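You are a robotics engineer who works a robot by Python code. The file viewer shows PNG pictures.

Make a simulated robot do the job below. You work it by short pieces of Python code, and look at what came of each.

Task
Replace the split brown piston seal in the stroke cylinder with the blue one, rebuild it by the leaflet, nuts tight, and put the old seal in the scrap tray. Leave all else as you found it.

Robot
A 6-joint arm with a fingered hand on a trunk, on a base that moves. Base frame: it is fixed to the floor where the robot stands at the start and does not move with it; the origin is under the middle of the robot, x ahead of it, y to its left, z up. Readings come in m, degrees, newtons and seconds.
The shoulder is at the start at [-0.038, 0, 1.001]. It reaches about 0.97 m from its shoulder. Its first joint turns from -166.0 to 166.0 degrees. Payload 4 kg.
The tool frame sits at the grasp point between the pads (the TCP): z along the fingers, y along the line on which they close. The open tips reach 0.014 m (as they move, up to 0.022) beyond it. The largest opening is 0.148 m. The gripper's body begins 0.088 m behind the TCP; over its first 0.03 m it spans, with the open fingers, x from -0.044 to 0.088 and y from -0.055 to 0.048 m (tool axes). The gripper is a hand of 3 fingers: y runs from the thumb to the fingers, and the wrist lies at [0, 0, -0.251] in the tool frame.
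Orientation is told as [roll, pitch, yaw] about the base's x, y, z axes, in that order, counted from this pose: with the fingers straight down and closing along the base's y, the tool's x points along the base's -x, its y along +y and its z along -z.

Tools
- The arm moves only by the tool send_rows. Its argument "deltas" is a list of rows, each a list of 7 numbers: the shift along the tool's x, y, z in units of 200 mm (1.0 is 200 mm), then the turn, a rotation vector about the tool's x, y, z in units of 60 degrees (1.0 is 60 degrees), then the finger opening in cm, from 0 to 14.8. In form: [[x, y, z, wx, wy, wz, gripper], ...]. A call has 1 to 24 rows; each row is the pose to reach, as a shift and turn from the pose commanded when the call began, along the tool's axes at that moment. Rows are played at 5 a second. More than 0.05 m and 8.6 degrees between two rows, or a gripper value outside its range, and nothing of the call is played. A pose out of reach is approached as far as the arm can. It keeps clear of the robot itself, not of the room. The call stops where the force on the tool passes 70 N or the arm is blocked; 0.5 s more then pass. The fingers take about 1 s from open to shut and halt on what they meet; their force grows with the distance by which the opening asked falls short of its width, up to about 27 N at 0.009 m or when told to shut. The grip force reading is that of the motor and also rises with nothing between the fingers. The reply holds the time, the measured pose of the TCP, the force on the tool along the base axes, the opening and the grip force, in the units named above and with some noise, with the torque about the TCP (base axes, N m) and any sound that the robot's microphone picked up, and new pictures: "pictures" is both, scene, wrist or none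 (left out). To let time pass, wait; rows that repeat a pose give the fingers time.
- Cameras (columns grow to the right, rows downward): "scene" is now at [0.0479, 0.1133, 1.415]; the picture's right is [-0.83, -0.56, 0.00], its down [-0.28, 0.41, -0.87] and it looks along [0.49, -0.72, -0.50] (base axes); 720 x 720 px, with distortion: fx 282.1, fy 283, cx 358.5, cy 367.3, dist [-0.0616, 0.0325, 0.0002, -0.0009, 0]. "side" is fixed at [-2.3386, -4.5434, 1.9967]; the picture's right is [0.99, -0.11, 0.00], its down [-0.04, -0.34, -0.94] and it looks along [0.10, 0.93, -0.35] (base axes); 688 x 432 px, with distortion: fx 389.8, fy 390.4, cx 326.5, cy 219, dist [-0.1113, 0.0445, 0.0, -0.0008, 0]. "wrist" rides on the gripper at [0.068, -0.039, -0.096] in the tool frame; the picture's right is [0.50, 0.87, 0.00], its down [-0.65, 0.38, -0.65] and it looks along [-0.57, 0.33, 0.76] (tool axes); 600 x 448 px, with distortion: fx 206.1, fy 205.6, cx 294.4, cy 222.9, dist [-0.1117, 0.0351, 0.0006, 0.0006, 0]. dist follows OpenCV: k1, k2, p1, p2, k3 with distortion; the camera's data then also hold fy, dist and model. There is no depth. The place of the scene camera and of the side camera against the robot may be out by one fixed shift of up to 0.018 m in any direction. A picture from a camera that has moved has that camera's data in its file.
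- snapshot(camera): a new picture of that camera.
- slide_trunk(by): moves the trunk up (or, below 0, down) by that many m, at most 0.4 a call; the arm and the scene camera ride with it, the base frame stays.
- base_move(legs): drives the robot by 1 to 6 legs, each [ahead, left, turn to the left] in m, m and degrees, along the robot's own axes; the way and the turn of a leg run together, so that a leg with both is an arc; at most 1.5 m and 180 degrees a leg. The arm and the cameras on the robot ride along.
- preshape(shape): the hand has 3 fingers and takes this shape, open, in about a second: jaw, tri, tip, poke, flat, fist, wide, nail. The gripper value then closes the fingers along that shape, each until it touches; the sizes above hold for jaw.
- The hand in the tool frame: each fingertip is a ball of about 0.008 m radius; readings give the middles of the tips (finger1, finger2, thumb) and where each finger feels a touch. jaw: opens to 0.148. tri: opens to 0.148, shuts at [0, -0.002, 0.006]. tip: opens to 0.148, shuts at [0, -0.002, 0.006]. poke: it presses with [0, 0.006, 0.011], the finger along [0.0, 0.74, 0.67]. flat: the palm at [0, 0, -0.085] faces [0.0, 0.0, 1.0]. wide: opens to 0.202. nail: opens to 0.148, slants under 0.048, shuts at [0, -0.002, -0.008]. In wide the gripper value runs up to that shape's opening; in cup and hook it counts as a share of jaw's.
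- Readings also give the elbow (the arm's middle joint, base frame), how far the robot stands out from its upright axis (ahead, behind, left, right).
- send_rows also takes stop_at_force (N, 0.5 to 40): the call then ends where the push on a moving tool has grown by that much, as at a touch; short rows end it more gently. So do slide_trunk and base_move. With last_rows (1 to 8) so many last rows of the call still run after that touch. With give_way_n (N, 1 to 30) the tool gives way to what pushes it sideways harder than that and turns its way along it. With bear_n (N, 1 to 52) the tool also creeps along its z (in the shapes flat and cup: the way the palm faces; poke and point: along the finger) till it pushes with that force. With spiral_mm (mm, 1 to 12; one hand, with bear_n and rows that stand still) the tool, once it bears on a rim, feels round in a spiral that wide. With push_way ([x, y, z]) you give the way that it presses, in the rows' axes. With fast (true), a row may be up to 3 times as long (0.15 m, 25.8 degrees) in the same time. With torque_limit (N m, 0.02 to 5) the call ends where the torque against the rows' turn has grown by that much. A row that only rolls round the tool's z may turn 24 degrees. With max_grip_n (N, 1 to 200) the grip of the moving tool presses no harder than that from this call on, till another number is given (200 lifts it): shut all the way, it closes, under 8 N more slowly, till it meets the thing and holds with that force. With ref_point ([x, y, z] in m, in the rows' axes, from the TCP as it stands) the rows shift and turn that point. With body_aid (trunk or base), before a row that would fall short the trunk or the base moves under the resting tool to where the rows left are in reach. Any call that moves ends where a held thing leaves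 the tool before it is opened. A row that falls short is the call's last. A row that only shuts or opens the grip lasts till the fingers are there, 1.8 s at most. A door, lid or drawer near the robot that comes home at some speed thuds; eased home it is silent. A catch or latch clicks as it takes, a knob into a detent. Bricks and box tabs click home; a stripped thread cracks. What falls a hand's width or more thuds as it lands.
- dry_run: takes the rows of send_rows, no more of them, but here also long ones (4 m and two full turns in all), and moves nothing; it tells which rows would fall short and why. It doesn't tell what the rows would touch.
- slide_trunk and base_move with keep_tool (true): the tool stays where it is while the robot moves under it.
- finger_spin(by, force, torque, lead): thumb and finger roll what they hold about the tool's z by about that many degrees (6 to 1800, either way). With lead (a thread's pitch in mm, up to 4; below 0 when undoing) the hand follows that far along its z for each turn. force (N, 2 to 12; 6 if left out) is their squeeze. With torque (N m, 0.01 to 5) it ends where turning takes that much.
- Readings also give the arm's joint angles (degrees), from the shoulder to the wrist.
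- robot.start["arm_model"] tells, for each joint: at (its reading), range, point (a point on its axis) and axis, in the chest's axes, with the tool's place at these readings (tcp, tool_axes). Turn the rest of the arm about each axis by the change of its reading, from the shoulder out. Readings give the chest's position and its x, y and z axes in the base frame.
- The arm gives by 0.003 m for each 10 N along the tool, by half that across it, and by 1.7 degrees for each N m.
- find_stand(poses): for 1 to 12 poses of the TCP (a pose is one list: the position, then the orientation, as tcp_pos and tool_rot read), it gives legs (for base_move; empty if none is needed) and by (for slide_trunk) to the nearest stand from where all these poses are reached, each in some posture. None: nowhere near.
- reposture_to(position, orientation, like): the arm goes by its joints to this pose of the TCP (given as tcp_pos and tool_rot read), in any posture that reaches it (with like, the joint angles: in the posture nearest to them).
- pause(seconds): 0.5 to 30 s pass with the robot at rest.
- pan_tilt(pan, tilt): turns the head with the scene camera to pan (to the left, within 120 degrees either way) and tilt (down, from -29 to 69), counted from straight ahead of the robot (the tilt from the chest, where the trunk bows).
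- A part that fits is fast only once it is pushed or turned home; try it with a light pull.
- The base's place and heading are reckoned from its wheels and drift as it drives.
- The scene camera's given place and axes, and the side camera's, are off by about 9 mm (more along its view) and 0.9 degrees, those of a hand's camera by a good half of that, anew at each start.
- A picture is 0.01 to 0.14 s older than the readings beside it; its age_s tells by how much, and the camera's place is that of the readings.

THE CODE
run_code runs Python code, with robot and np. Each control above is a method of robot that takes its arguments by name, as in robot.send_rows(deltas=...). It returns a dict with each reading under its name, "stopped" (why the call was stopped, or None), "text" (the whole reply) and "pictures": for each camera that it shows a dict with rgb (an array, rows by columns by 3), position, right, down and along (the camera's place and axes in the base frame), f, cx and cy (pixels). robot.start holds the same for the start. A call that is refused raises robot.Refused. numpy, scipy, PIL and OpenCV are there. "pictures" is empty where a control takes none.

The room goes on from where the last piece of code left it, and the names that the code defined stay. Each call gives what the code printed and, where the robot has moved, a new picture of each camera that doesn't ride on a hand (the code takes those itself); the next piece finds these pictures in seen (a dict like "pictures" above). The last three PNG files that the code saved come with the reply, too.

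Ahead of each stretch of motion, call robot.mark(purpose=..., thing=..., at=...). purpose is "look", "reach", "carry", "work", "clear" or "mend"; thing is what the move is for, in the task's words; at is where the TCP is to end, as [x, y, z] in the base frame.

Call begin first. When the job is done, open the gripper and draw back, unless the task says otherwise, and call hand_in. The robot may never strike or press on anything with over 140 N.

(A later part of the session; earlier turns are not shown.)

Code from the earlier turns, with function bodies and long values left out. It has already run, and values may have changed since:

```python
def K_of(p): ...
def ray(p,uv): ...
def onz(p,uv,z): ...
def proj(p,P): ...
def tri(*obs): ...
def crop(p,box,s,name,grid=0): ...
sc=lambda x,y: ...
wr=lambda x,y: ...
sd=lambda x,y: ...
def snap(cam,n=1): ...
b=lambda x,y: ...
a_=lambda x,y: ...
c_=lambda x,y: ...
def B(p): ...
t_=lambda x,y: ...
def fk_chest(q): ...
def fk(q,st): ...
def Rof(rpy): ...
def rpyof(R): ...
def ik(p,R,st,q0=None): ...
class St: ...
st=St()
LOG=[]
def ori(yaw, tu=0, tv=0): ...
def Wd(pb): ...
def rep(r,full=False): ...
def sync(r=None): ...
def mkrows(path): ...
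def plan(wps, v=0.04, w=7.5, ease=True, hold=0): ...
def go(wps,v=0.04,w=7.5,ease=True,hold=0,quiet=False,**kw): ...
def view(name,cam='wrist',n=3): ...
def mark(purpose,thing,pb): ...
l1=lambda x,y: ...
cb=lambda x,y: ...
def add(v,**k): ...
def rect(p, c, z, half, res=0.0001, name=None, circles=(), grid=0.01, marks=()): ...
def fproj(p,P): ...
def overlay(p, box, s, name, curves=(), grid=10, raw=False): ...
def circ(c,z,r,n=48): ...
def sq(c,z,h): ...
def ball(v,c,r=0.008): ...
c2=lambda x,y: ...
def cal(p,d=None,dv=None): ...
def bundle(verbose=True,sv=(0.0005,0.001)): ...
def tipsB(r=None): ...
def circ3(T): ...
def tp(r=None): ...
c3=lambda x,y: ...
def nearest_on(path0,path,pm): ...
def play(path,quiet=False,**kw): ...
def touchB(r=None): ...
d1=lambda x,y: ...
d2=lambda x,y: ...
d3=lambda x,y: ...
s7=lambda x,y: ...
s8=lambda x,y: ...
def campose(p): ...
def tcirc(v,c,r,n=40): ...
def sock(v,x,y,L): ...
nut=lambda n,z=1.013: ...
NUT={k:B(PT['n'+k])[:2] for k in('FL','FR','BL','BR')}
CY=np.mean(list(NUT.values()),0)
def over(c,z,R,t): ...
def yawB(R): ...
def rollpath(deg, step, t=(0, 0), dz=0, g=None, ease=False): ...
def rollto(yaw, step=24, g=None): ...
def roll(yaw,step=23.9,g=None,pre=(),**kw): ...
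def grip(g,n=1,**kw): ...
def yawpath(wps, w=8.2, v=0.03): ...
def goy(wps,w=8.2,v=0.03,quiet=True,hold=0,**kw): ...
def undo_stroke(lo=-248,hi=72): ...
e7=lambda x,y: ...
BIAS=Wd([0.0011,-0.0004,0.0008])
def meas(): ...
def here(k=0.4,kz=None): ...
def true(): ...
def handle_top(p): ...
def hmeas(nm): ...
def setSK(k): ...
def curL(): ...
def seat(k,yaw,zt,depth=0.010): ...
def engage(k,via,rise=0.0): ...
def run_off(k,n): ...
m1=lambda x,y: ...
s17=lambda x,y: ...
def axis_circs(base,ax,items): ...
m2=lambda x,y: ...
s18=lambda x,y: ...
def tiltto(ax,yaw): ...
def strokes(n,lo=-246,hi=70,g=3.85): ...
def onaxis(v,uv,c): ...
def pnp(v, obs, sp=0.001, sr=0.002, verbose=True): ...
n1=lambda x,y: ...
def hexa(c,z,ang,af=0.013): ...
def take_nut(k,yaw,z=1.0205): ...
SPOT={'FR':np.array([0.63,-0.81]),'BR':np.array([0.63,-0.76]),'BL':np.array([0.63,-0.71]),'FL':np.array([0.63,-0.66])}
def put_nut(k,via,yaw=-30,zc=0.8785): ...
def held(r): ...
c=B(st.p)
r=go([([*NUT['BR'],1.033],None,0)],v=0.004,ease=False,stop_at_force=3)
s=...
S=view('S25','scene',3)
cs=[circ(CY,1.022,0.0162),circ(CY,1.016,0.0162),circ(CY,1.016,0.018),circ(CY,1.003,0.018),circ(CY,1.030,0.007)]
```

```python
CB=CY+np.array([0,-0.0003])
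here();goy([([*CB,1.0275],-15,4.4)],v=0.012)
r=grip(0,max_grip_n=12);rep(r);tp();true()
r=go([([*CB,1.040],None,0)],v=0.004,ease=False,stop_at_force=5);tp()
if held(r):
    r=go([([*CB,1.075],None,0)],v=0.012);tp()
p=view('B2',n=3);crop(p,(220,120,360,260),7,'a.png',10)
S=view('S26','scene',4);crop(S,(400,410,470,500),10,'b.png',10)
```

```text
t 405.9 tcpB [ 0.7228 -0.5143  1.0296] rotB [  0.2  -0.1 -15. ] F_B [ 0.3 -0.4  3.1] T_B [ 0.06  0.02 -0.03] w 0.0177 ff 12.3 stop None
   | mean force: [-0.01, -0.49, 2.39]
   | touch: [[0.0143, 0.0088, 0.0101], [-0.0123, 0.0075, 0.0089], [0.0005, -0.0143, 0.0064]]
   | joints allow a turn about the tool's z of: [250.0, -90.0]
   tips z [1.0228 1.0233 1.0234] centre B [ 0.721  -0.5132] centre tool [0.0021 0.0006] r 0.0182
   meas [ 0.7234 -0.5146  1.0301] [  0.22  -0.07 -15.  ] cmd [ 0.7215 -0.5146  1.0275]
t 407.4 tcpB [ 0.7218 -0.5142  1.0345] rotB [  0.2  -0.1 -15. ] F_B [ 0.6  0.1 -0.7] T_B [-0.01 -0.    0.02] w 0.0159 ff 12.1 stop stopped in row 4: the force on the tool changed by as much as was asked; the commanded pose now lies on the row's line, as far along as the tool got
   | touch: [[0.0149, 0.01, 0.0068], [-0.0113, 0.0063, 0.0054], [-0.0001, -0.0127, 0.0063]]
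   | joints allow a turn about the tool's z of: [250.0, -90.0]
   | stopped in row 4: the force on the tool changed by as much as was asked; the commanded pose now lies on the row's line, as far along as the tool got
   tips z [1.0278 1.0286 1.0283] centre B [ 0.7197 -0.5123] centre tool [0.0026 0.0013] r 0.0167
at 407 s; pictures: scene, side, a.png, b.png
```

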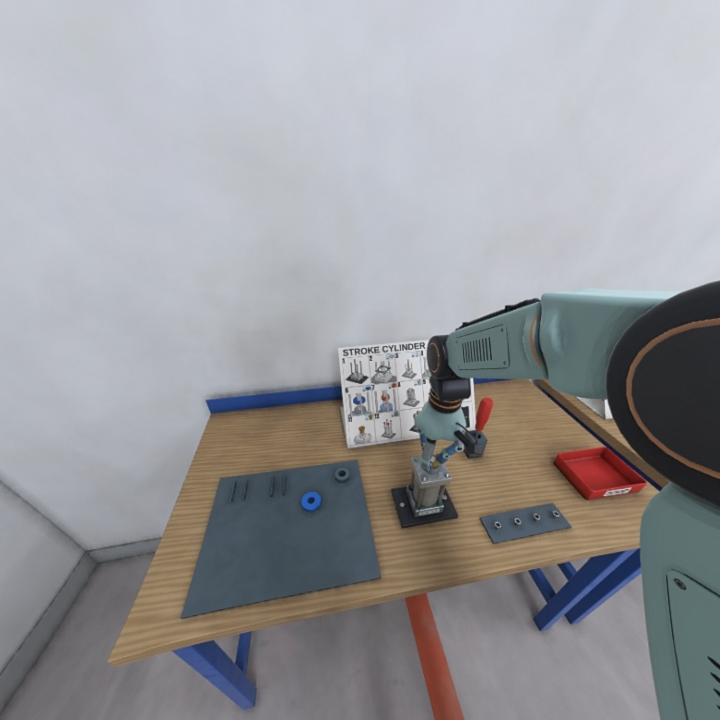

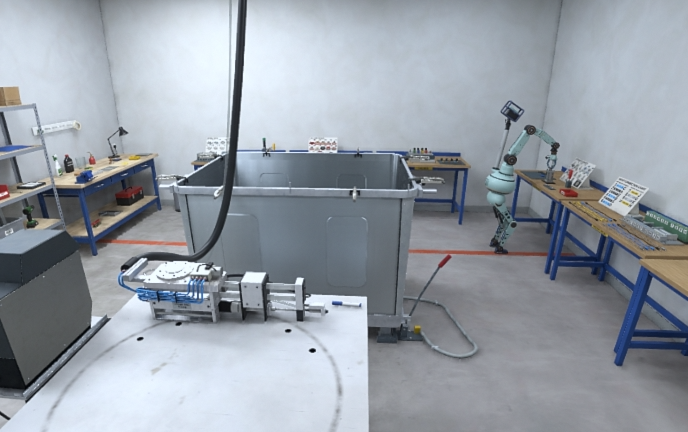

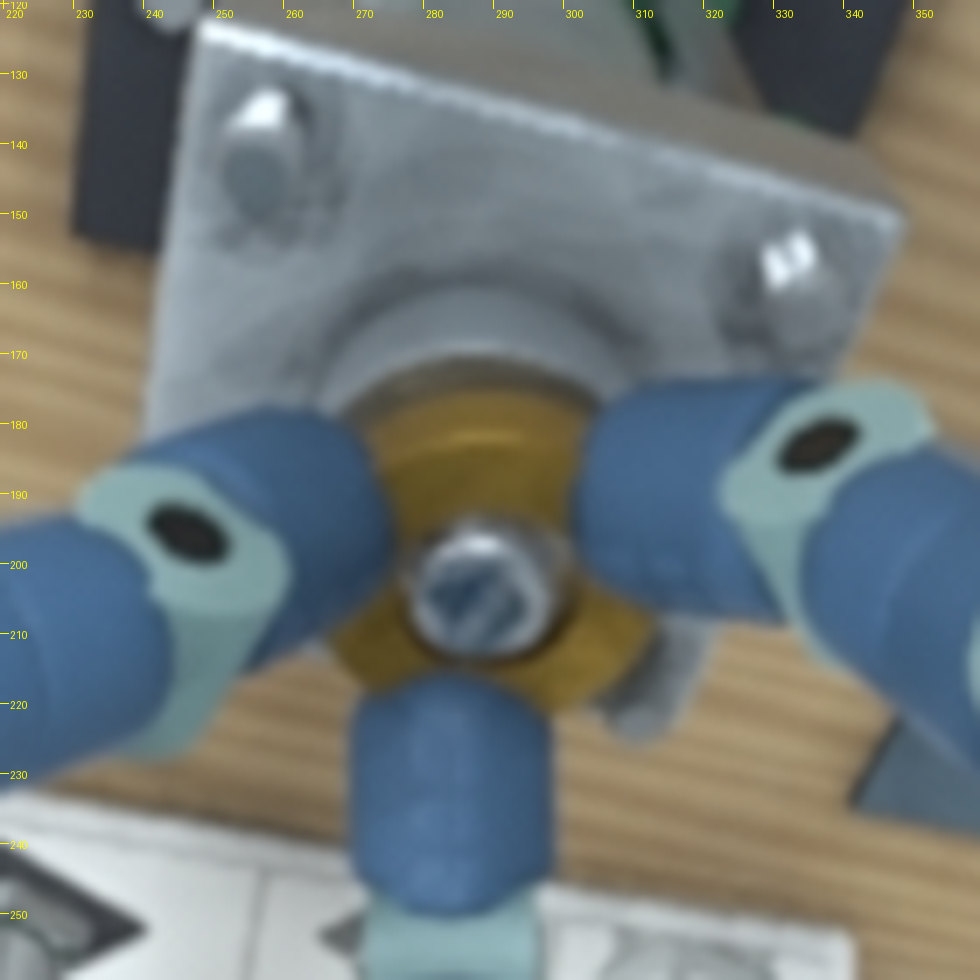

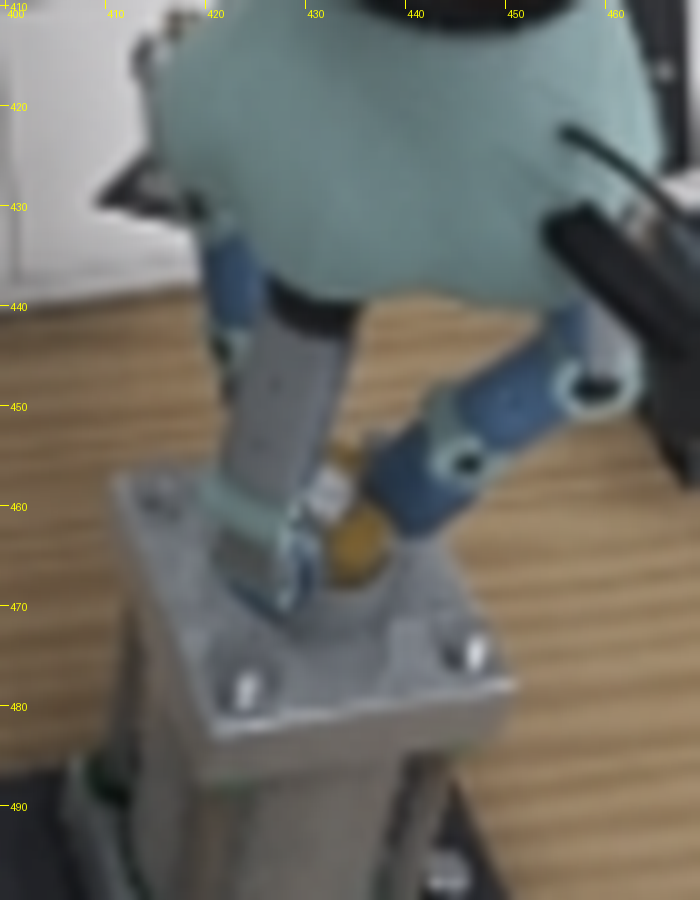

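```python
print(LOG[-1]['fingertips'],LOG[-1]['touch'])
def tinfo(r=None,c=None):
    r=r or st.r;c=CY if c is None else c;T=tipsB(r)+B(BIAS)
    for t,h in zip(T,touchB(r) if r.get('touch') else [None]*3):
        s='   tip r %.4f az %4.0f z %.4f'%(np.linalg.norm(t[:2]-c),np.degrees(np.arctan2(*(t[:2]-c)[::-1])),t[2])
        if h is not None: h=h+B(BIAS);s+=' | touch r %.4f az %4.0f z %.4f'%(np.linalg.norm(h[:2]-c),np.degrees(np.arctan2(*(h[:2]-c)[::-1])),h[2])
        print(s)
tinfo()
pnp('B2',[('plBR',(220+74/7-.5,120+236/7-.5)),('matBR',(220+850/7-.5,120+803/7-.5)),('leafBL',(220+852/7-.5,120+938/7-.5))])
cs=[circ(CY,1.026,0.0165),circ(CY,1.020,0.0165),circ(CY,1.0168,0.018),circ(CY,1.003,0.018),circ(CY,1.030,0.007)]
overlay('B2',(250,150,330,230),12,'a.png',cs,5)
```

```text
[[0.0164, 0.0107, 0.0067], [-0.0133, 0.0065, 0.0059], [0.0001, -0.0152, 0.0061]] [[0.0149, 0.01, 0.0068], [-0.0113, 0.0063, 0.0054], [-0.0001, -0.0127, 0.0063]]
   tip r 0.0185 az  129 z 1.0286 | touch r 0.0169 az  128 z 1.0285
   tip r 0.0161 az    9 z 1.0294 | touch r 0.0143 az   12 z 1.0299
   tip r 0.0151 az -100 z 1.0291 | touch r 0.0127 az  -98 z 1.0290
B2 dv [ 0.3  0.5 -1.2] [-0.08  0.04  0.04] res [[-0.1, -0.2], [-0.1, 0.6], [0.4, 0.1]]
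at 407 s; pictures: a.png
```

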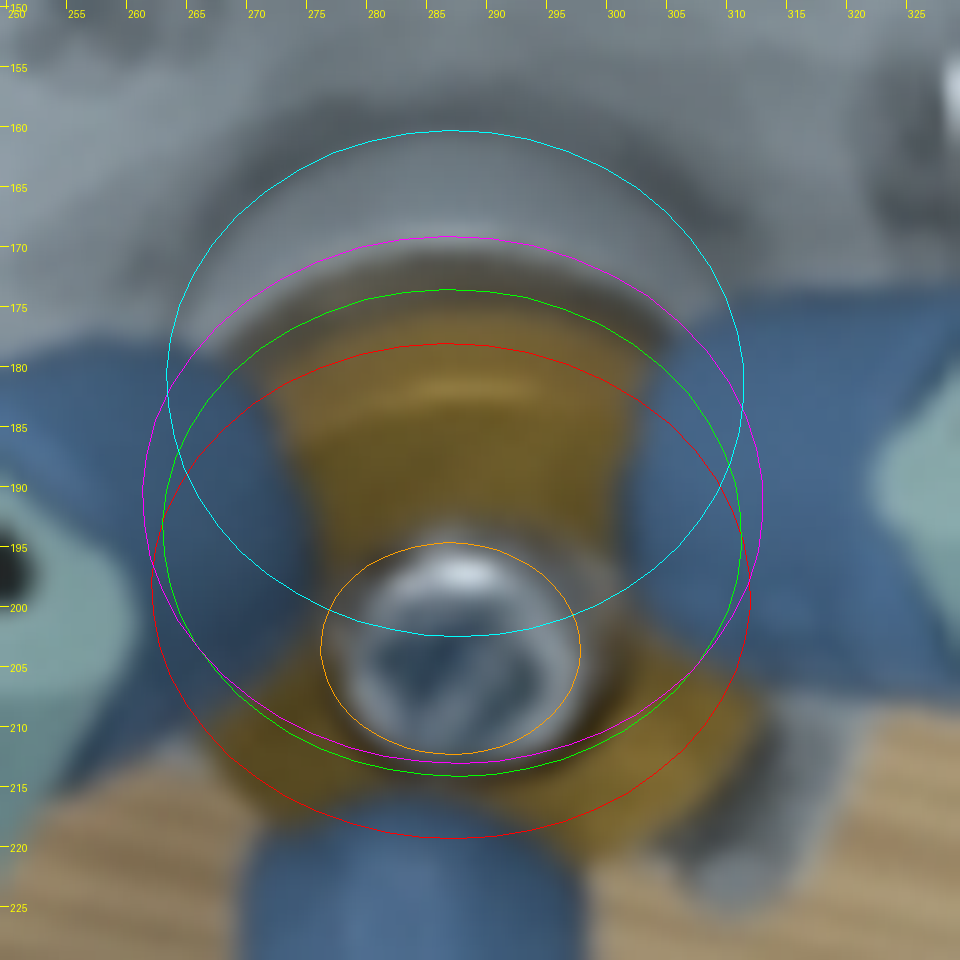

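```python
r=grip(0,n=3,max_grip_n=6);rep(r,True);tinfo()
p=view('B3',n=3);overlay('B3',(240,150,340,240),9,'a.png',cs,5)
```

```text
t 408.5 tcpB [ 0.7217 -0.5142  1.0344] rotB [  0.2  -0.1 -15. ] F_B [0.2 0.  0.3] T_B [-0.02 -0.    0.01] w 0.0169 ff 4.2 stop None
   | mean force: [0.31, -0.74, -0.62]
   | fingertips: [[0.0169, 0.0098, 0.0071], [-0.0139, 0.0076, 0.0049], [0.0005, -0.0159, 0.0051]]
   | touch: [[0.0156, 0.0095, 0.0076], [-0.0106, 0.007, 0.0056], [0.0003, -0.0127, 0.0061]]
   | joint angles: [1.3, 12.5, 0.0, 103.2, 0.5, 55.9, -76.9]
   | joints allow a turn about the tool's z of: [250.0, -90.0]
   tip r 0.0184 az  133 z 1.0281 | touch r 0.0172 az  131 z 1.0276
   tip r 0.0170 az   12 z 1.0304 | touch r 0.0139 az   16 z 1.0296
   tip r 0.0159 az -102 z 1.0300 | touch r 0.0127 az -101 z 1.0291
at 408 s; pictures: scene, side, a.png
```

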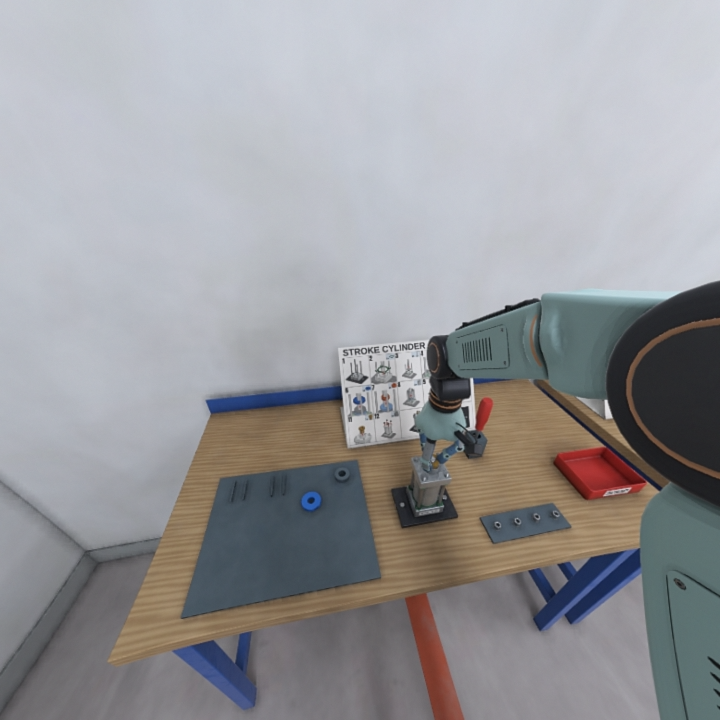

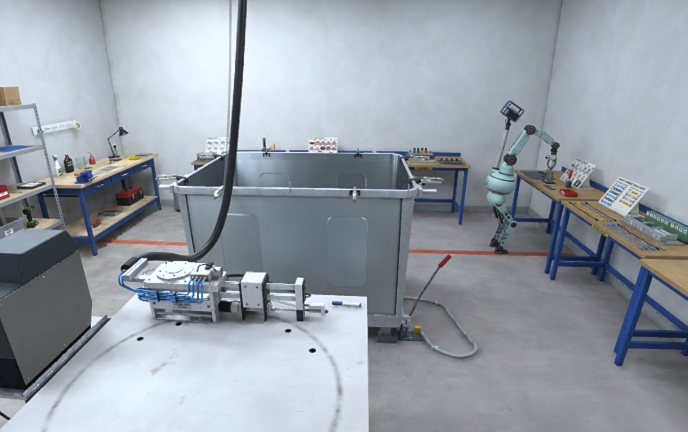

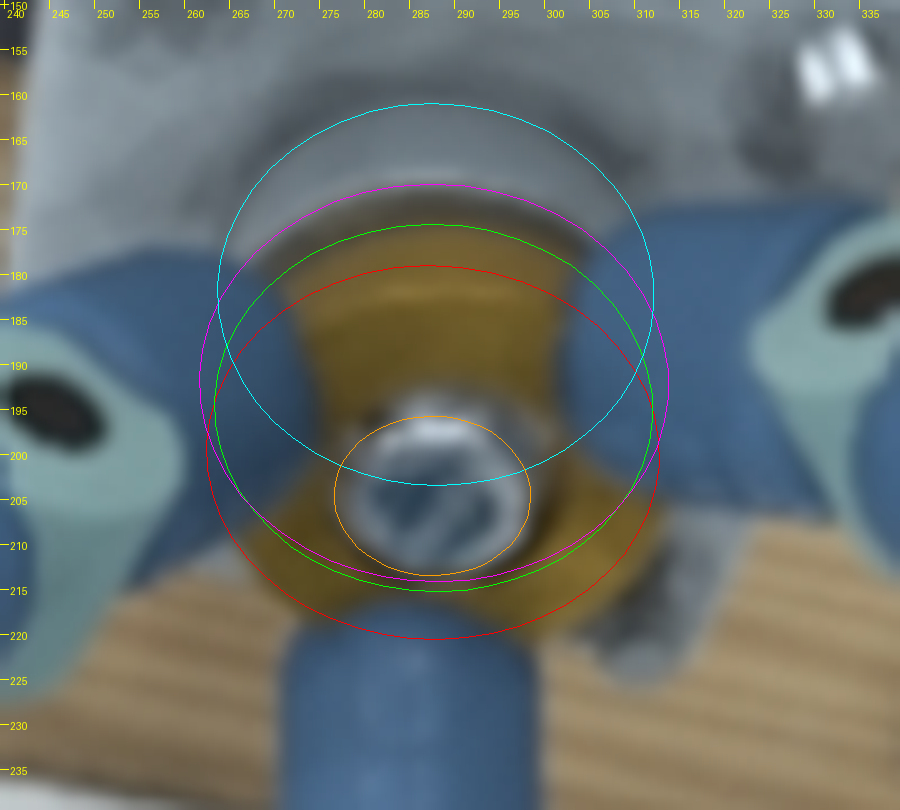

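```python
mark('mend','brass bush',[*CB,1.026])
here(0.5,1);go([([*CB,1.0305],None,0)],quiet=True)
grip(4.4);here();r=go([([*CB,1.0255],None,4.0)],quiet=True,hold=1);tinfo()
r=grip(0,max_grip_n=5);rep(r,True);tinfo()
p=view('B4',n=3);overlay('B4',(240,150,340,240),9,'a.png',cs,5)
```

```text
tip r 0.0228 az  134 z 1.0222
   tip r 0.0241 az   16 z 1.0226
   tip r 0.0240 az -103 z 1.0211
t 412.4 tcpB [ 0.7225 -0.5138  1.0303] rotB [  0.2  -0.2 -15. ] F_B [ 0.8 -1.4  4.7] T_B [0.08 0.24 0.02] w 0.0199 ff 0.1 stop None
   | mean force: [0.16, -0.68, 5.5]
   | fingertips: [[0.0165, 0.0107, 0.0078], [-0.0163, 0.0084, 0.0074], [-0.0005, -0.0202, 0.0073]]
   | touch: [[0.0141, 0.008, 0.0066], -, -]
   | joint angles: [1.2, 12.9, 0.0, 103.7, 0.4, 55.0, -76.8]
   | joints allow a turn about the tool's z of: [250.0, -90.0]
   tip r 0.0185 az  127 z 1.0233 | touch r 0.0149 az  129 z 1.0245
   tip r 0.0205 az   12 z 1.0238
   tip r 0.0196 az  -98 z 1.0237
at 413 s; pictures: scene, side, a.png
```

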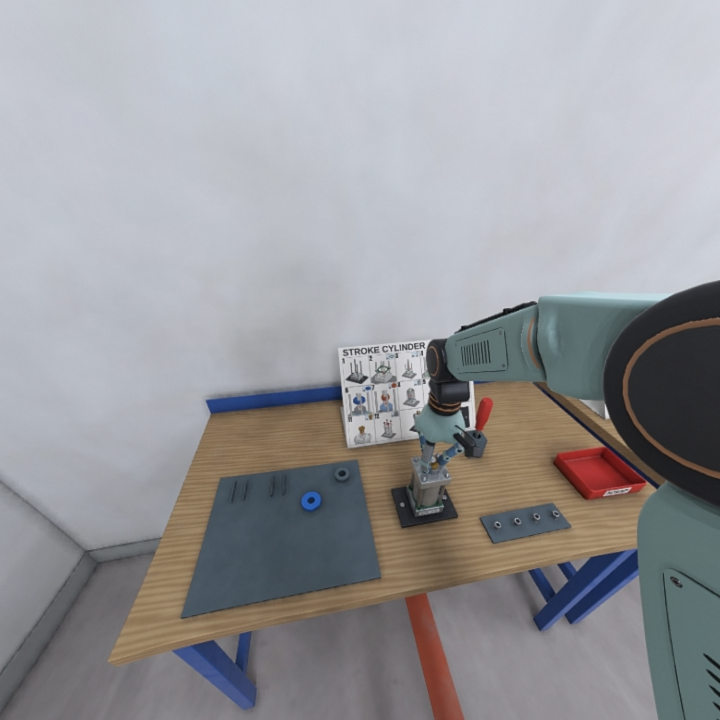

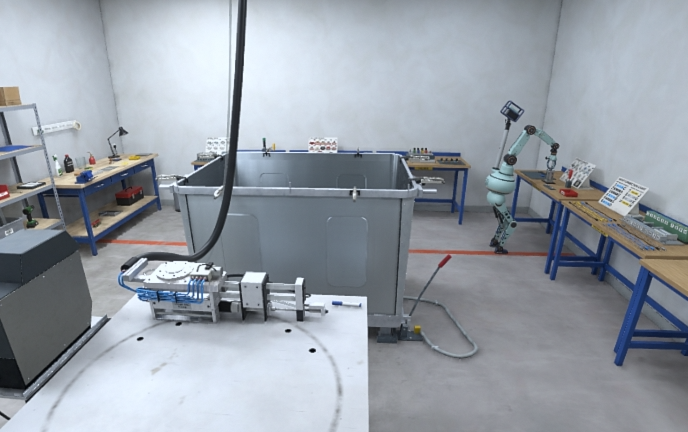

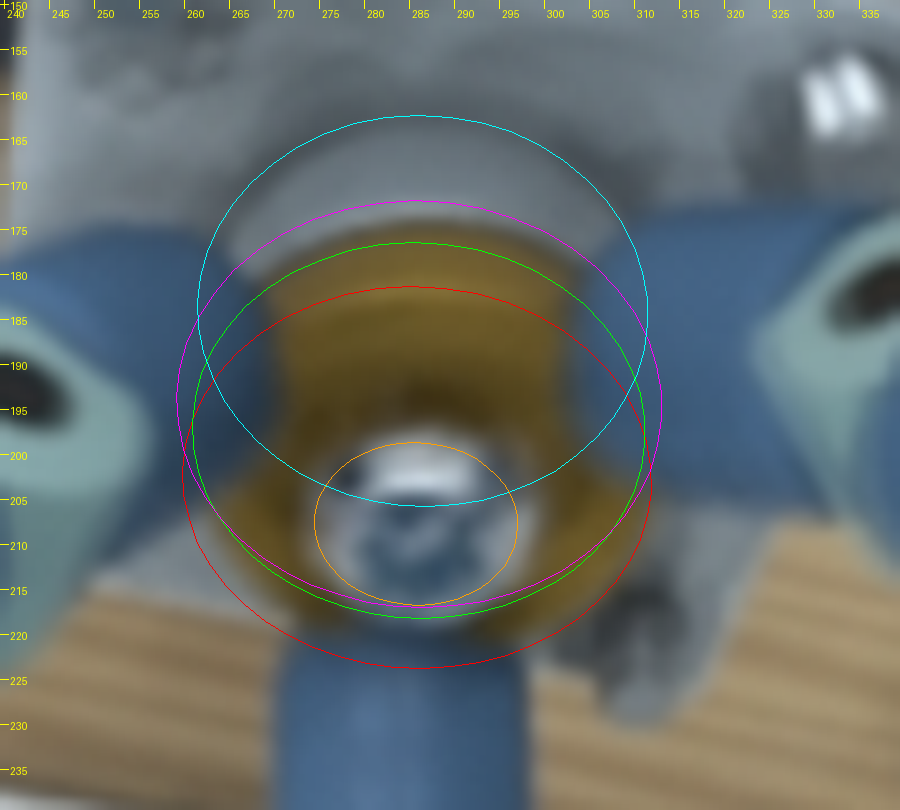

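```python
T=np.array(st.r['fingertips']);P,R=campose('B4');tt=T@R.T+P
overlay('B4',(190,140,390,290),6,'a.png',[ball('B4',t) for t in tt],10)
S=view('S27','scene',8);tt2=T@Rof(st.r['tool_rot']).T+np.array(st.r['tcp_pos'])+BIAS
overlay('S27',(405,435,465,495),16,'b.png',[ball('S27',t) for t in tt2]+[circ(NUT['FL'],1.012,0.003)],5)
print([ (l['tcp_pos'][2],l['wrist_force'],l['wrist_torque'],l['width'],l['fingertips'],l.get('touch')) for l in LOG[-2:]]);true()
```

```text
[(1.0324, [1.4, -2.4, 2.7], [-0.03, 0.0, 0.04], 0.0159, [[0.0156, 0.0097, 0.0062], [-0.0142, 0.0067, 0.0057], [0.0005, -0.0159, 0.0051]], [[0.014, 0.0089, 0.007], [-0.012, 0.008, 0.012], [-0.0001, -0.0143, 0.0067]]), (1.0256, [0.8, 1.1, 2.2], [0.08, -0.01, -0.01], 0.0381, [[0.0204, 0.0111, 0.0042], [-0.0199, 0.0117, 0.0039], [0.0001, -0.0246, 0.0052]], None)]
   meas [ 0.7233 -0.5146  1.0312] [  0.14  -0.12 -14.97] cmd [ 0.7215 -0.5146  1.0255]
at 419 s; pictures: a.png, b.png
```

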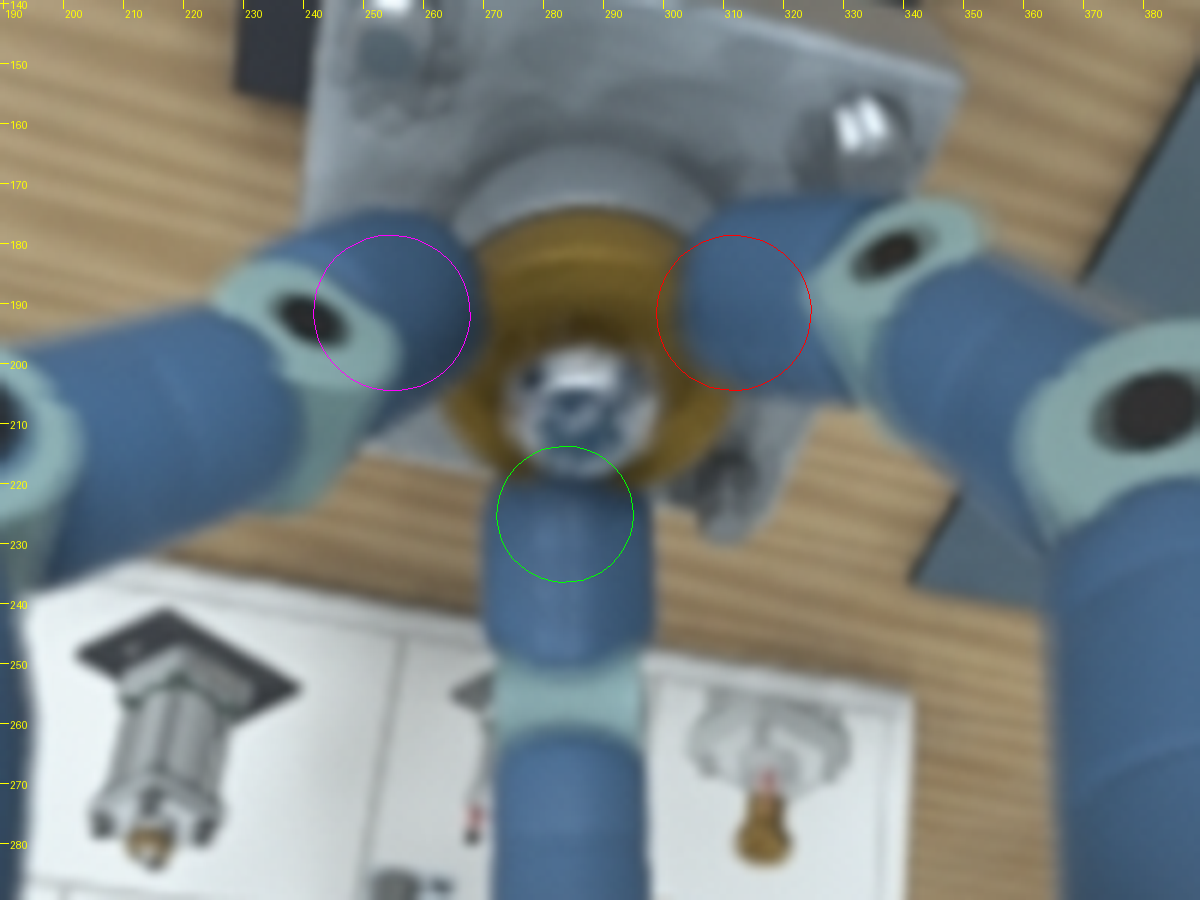

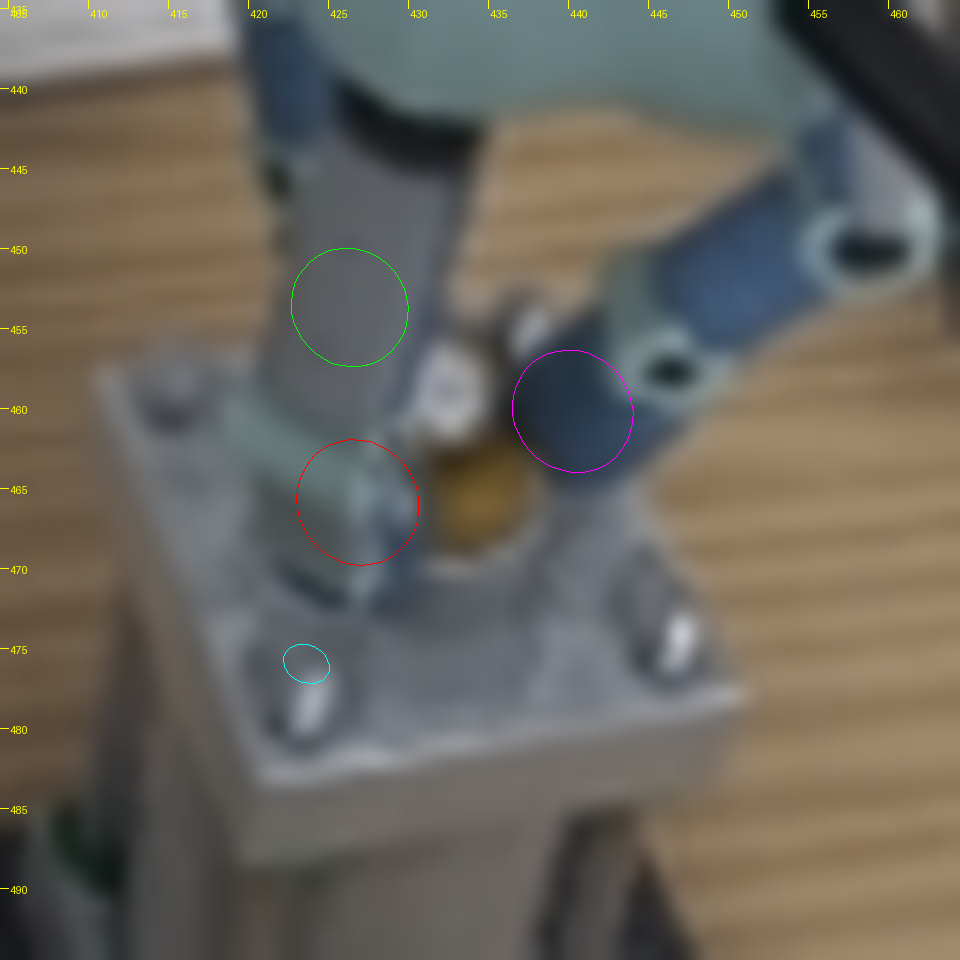

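```python
mark('carry','brass bush',[0.63,-0.33,0.90])
r=grip(0,max_grip_n=10);tinfo()
here(0.5,1);r=go([([*CB,1.045],None,0)],v=0.004,ease=False);tinfo()
p=view('B5',n=2);crop(p,(240,150,340,240),6,'a.png',10)
r=go([([*CB,1.078],None,0)],v=0.01);tinfo()
p=view('B6',n=3);crop(p,(240,130,340,240),6,'b.png',10)
S=view('S28','scene',5);crop(S,(405,425,465,495),12,'c.png',10)
```

```text
tip r 0.0143 az  138 z 1.0327 | touch r 0.0112 az  139 z 1.0270
   tip r 0.0085 az   -4 z 1.0335 | touch r 0.0041 az  -16 z 1.0298
   tip r 0.0116 az -112 z 1.0332 | touch r 0.0100 az -117 z 1.0261
t 421.2 tcpB [ 0.7206 -0.5145  1.0374] rotB [  0.1  -0.1 -15.1] F_B [ 0.9 -0.1  9.2] T_B [-0.04 -0.02  0.  ] w 0.0139 ff 5.1 stop None
   | touch: [[0.0073, 0.0053, 0.0105], [-0.006, 0.0015, 0.0099], [0.0003, -0.0099, 0.0129]]
   | joints allow a turn about the tool's z of: [250.0, -90.0]
   tip r 0.0114 az  136 z 1.0339 | touch r 0.0084 az  130 z 1.0277
   tip r 0.0093 az   -2 z 1.0342 | touch r 0.0064 az   -6 z 1.0283
   tip r 0.0111 az -107 z 1.0353 | touch r 0.0104 az -105 z 1.0253
t 422.4 tcpB [ 0.7216 -0.5122  1.0505] rotB [  0.1   0.  -15.1] F_B [0.1 0.4 0.5] T_B [-0.03 -0.02 -0.03] w 0.0001 ff 0.4 stop stopped in row 4: the held thing left the tool; the commanded pose is now the measured one
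   | joints allow a turn about the tool's z of: [250.0, -90.0]
   | stopped in row 4: the held thing left the tool; the commanded pose is now the measured one
   tip r 0.0107 az  120 z 1.0454
   tip r 0.0097 az   21 z 1.0445
   tip r 0.0067 az -101 z 1.0454
at 422 s; pictures: scene, side, a.png, b.png, c.png
```

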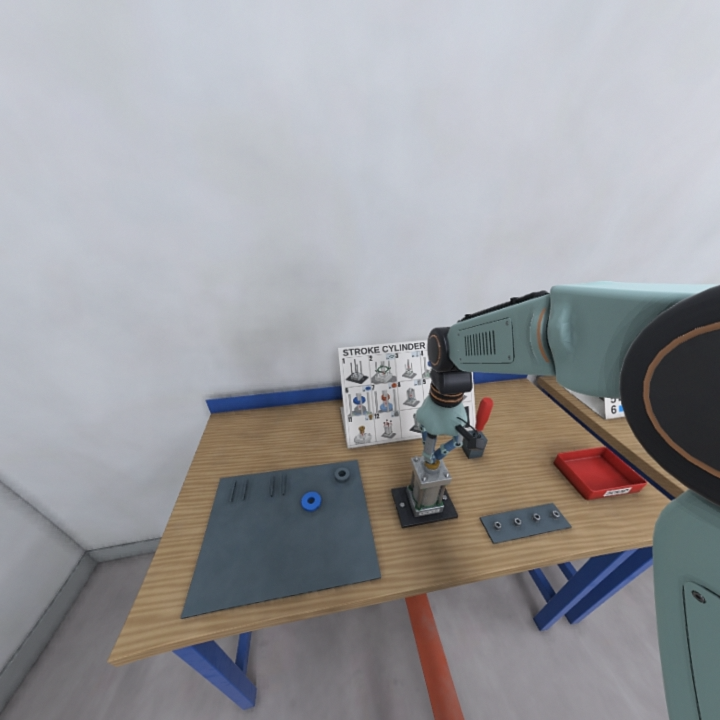

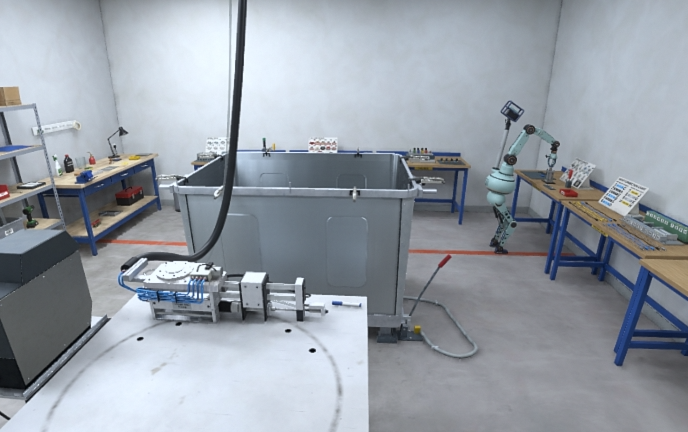

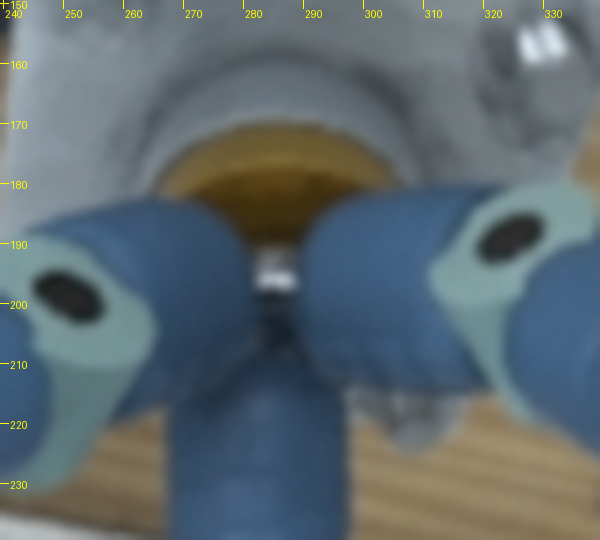

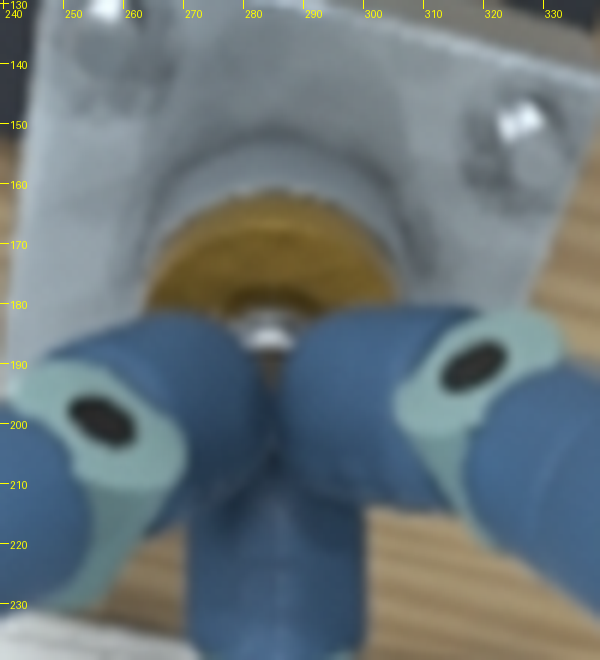

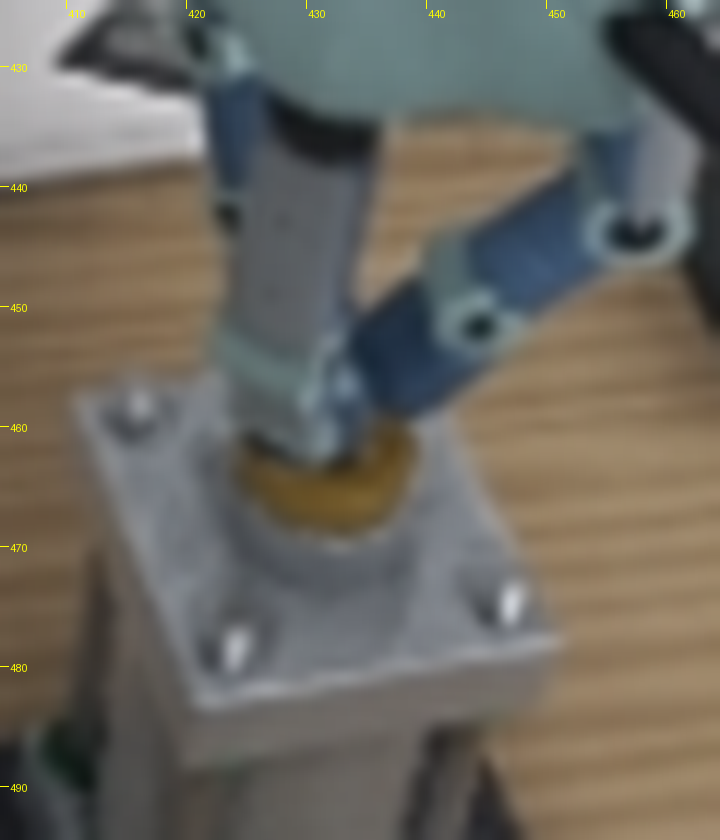

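```python
sync();here(0.5);mark('mend','brass bush',[*CB,1.02])
r=robot.preshape(shape='nail');st.r=r;st.g=14.8;rep(r,True)
r=grip(4.3);rep(r,True);tp();tinfo()
p=view('B7',n=3);T=np.array(st.r['fingertips']);P,R=campose('B7')
overlay('B7',(170,130,400,310),5,'a.png',[ball('B7',t) for t in T@R.T+P],10)
S=view('S29','scene',6);tt2=T@Rof(st.r['tool_rot']).T+np.array(st.r['tcp_pos'])+BIAS
overlay('S29',(400,420,475,490),13,'b.png',[ball('S29',t) for t in tt2],5)
```

```text
t 423.3 tcpB [ 0.7214 -0.5122  1.0506] rotB [  0.1   0.  -15.1] F_B [ 0.5 -0.  -0.6] T_B [ 0.01  0.   -0.01] w 0.1381 ff 0.1 stop None
   | fingertips: [[0.0685, 0.0391, 0.008], [-0.0667, 0.039, 0.0065], [-0.0002, -0.0798, 0.0071]]
   | joint angles: [1.2, 11.3, 0.0, 102.3, 0.4, 58.1, -76.7]
t 426.1 tcpB [ 0.7214 -0.5122  1.0505] rotB [  0.1   0.  -15.1] F_B [ 0.1 -0.5  1. ] T_B [-0.    0.01 -0.06] w 0.04 ff 0.0 stop None
   | mean force: [-0.01, -0.06, -0.16]
   | fingertips: [[0.0215, 0.0127, -0.0099], [-0.0214, 0.0115, -0.0101], [-0.0003, -0.0295, -0.0084]]
   | joint angles: [1.2, 11.3, 0.0, 102.3, 0.4, 58.1, -76.7]
   | joints allow a turn about the tool's z of: [250.0, -90.0]
   tips z [1.0604 1.0606 1.0588] centre B [ 0.7201 -0.5151] centre tool [ 0.0005 -0.0032] r 0.0263
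   tip r 0.0256 az  130 z 1.0612
   tip r 0.0257 az   17 z 1.0614
   tip r 0.0275 az -103 z 1.0596
at 426 s; pictures: scene, side, a.png, b.png
```

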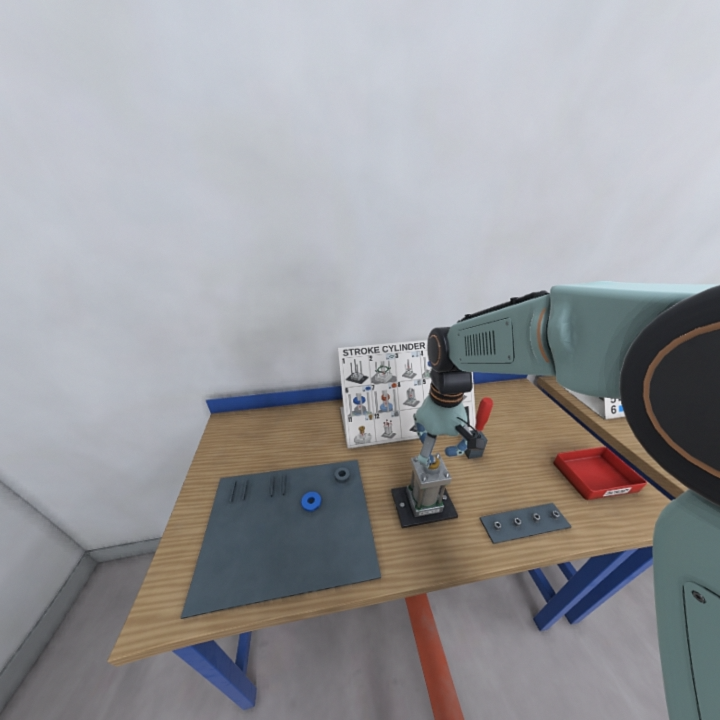

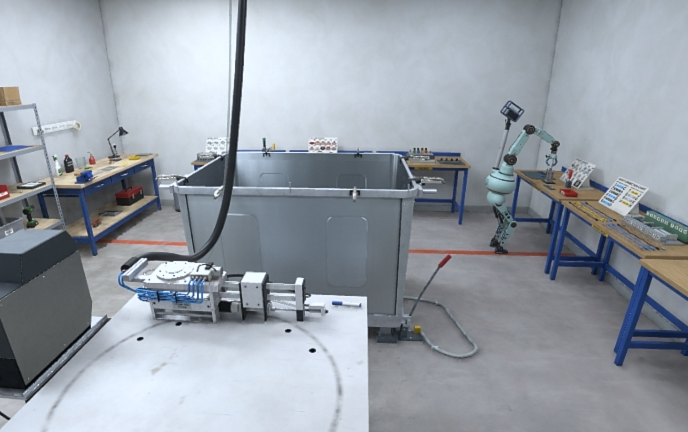

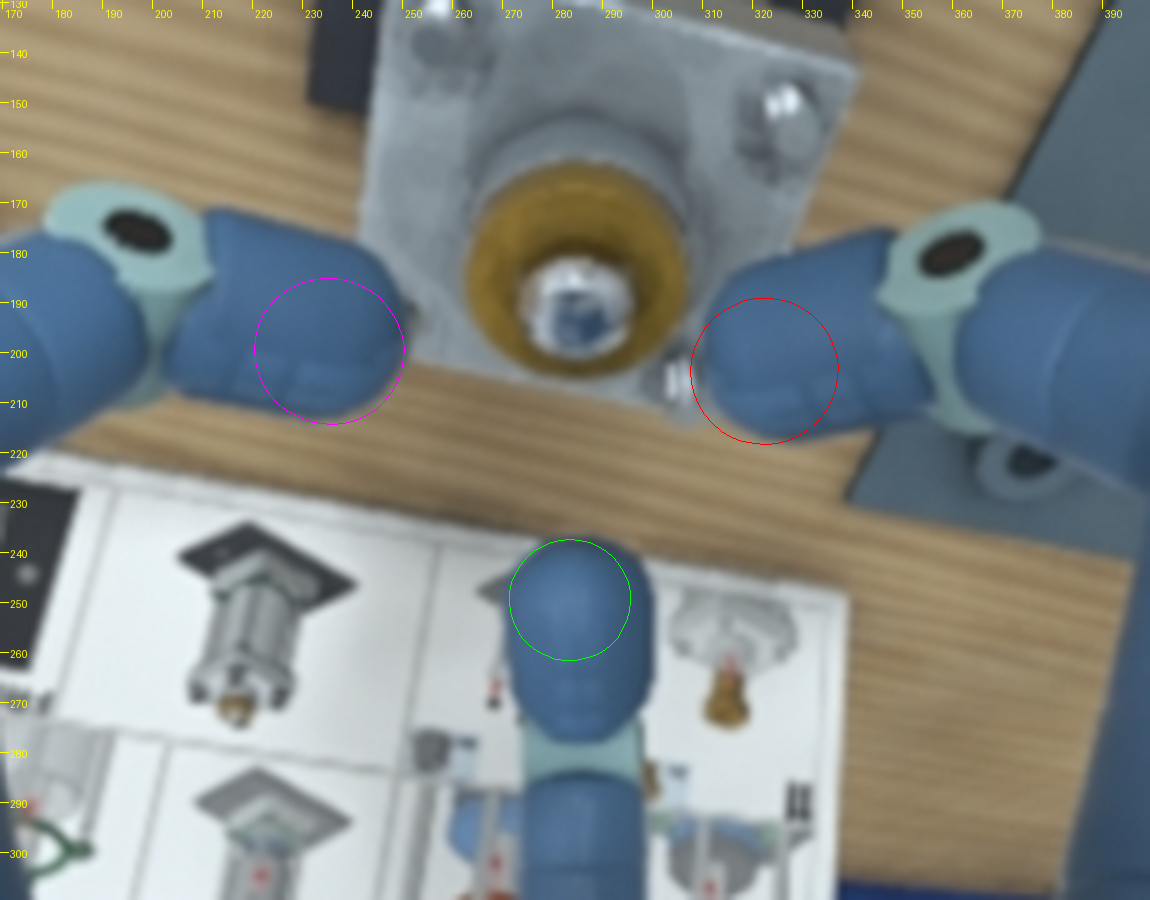

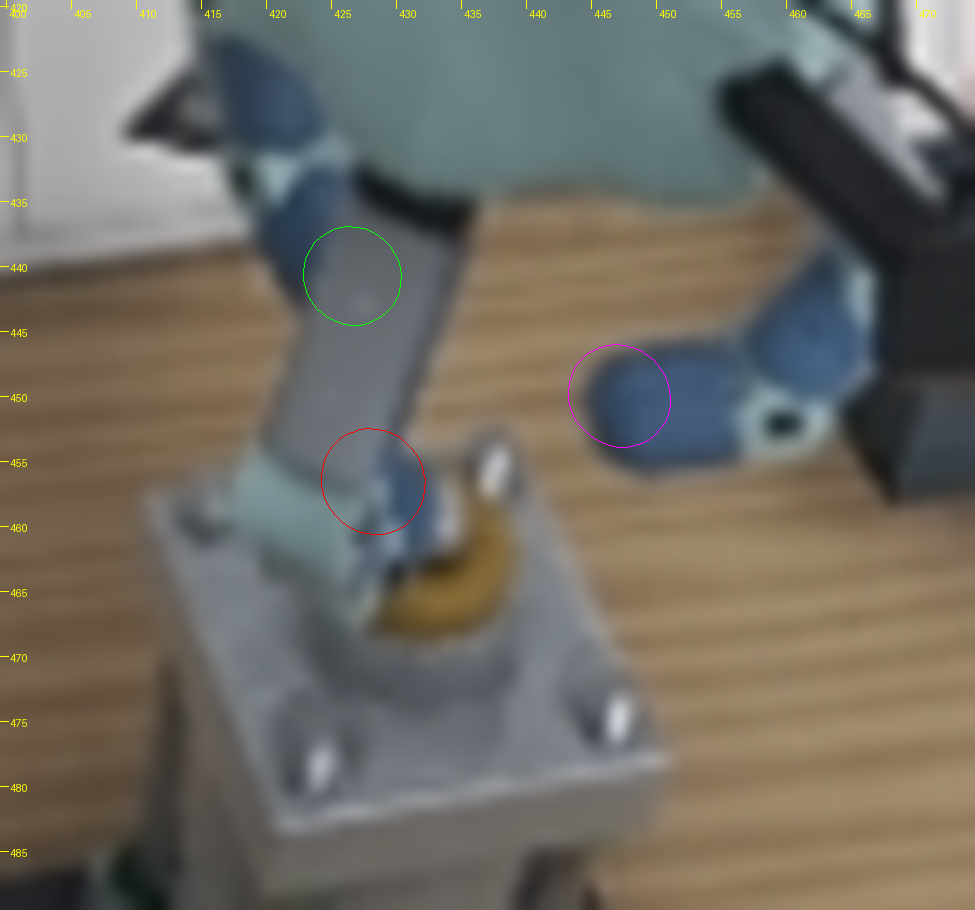

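```python
goy([(over(CY,1.0135,ori(0),[0,-0.002]),0,4.3)],v=0.012);true();tinfo();rep(st.r)
r=grip(0,max_grip_n=10);rep(r,True);tinfo()
p=view('B8',n=2);crop(p,(220,160,360,280),7,'a.png',10)
```

```text
meas [ 0.7217 -0.5129  1.0145] [0.23 0.12 0.05] cmd [ 0.7215 -0.5124  1.0135]
   tip r 0.0301 az  145 z 1.0225
   tip r 0.0302 az   33 z 1.0229
   tip r 0.0274 az  -87 z 1.0225
t 427.5 tcpB [ 0.7213 -0.5118  1.0135] rotB [0.3 0.1 0. ] F_B [-0.3  0.6 -0.2] T_B [-0.02 -0.02  0.  ] w 0.0424 ff 0.1 stop None
   | joints allow a turn about the tool's z of: [260.0, -80.0]
t 428.9 tcpB [ 0.7214 -0.5116  1.0134] rotB [ 0.2  0.1 -0.1] F_B [0.4 0.2 0.6] T_B [0.01 0.01 0.02] w 0.0276 ff 7.2 stop None
   | mean force: [0.31, 0.11, 0.3]
   | fingertips: [[0.0181, 0.0106, -0.0074], [-0.0176, 0.0094, -0.0081], [0.0, -0.0233, -0.0078]]
   | touch: [[0.0142, 0.0068, -0.0038], [-0.0127, 0.0071, -0.0033], [-0.0011, -0.0181, -0.0045]]
   | joint angles: [1.1, 14.0, 0.0, 105.1, 0.5, 52.7, -91.7]
   | joints allow a turn about the tool's z of: [260.0, -80.0]
   tip r 0.0214 az  143 z 1.0217 | touch r 0.0161 az  145 z 1.0180
   tip r 0.0220 az   32 z 1.0223 | touch r 0.0166 az   34 z 1.0175
   tip r 0.0210 az  -87 z 1.0219 | touch r 0.0160 az  -83 z 1.0186
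at 429 s; pictures: scene, side, a.png
```

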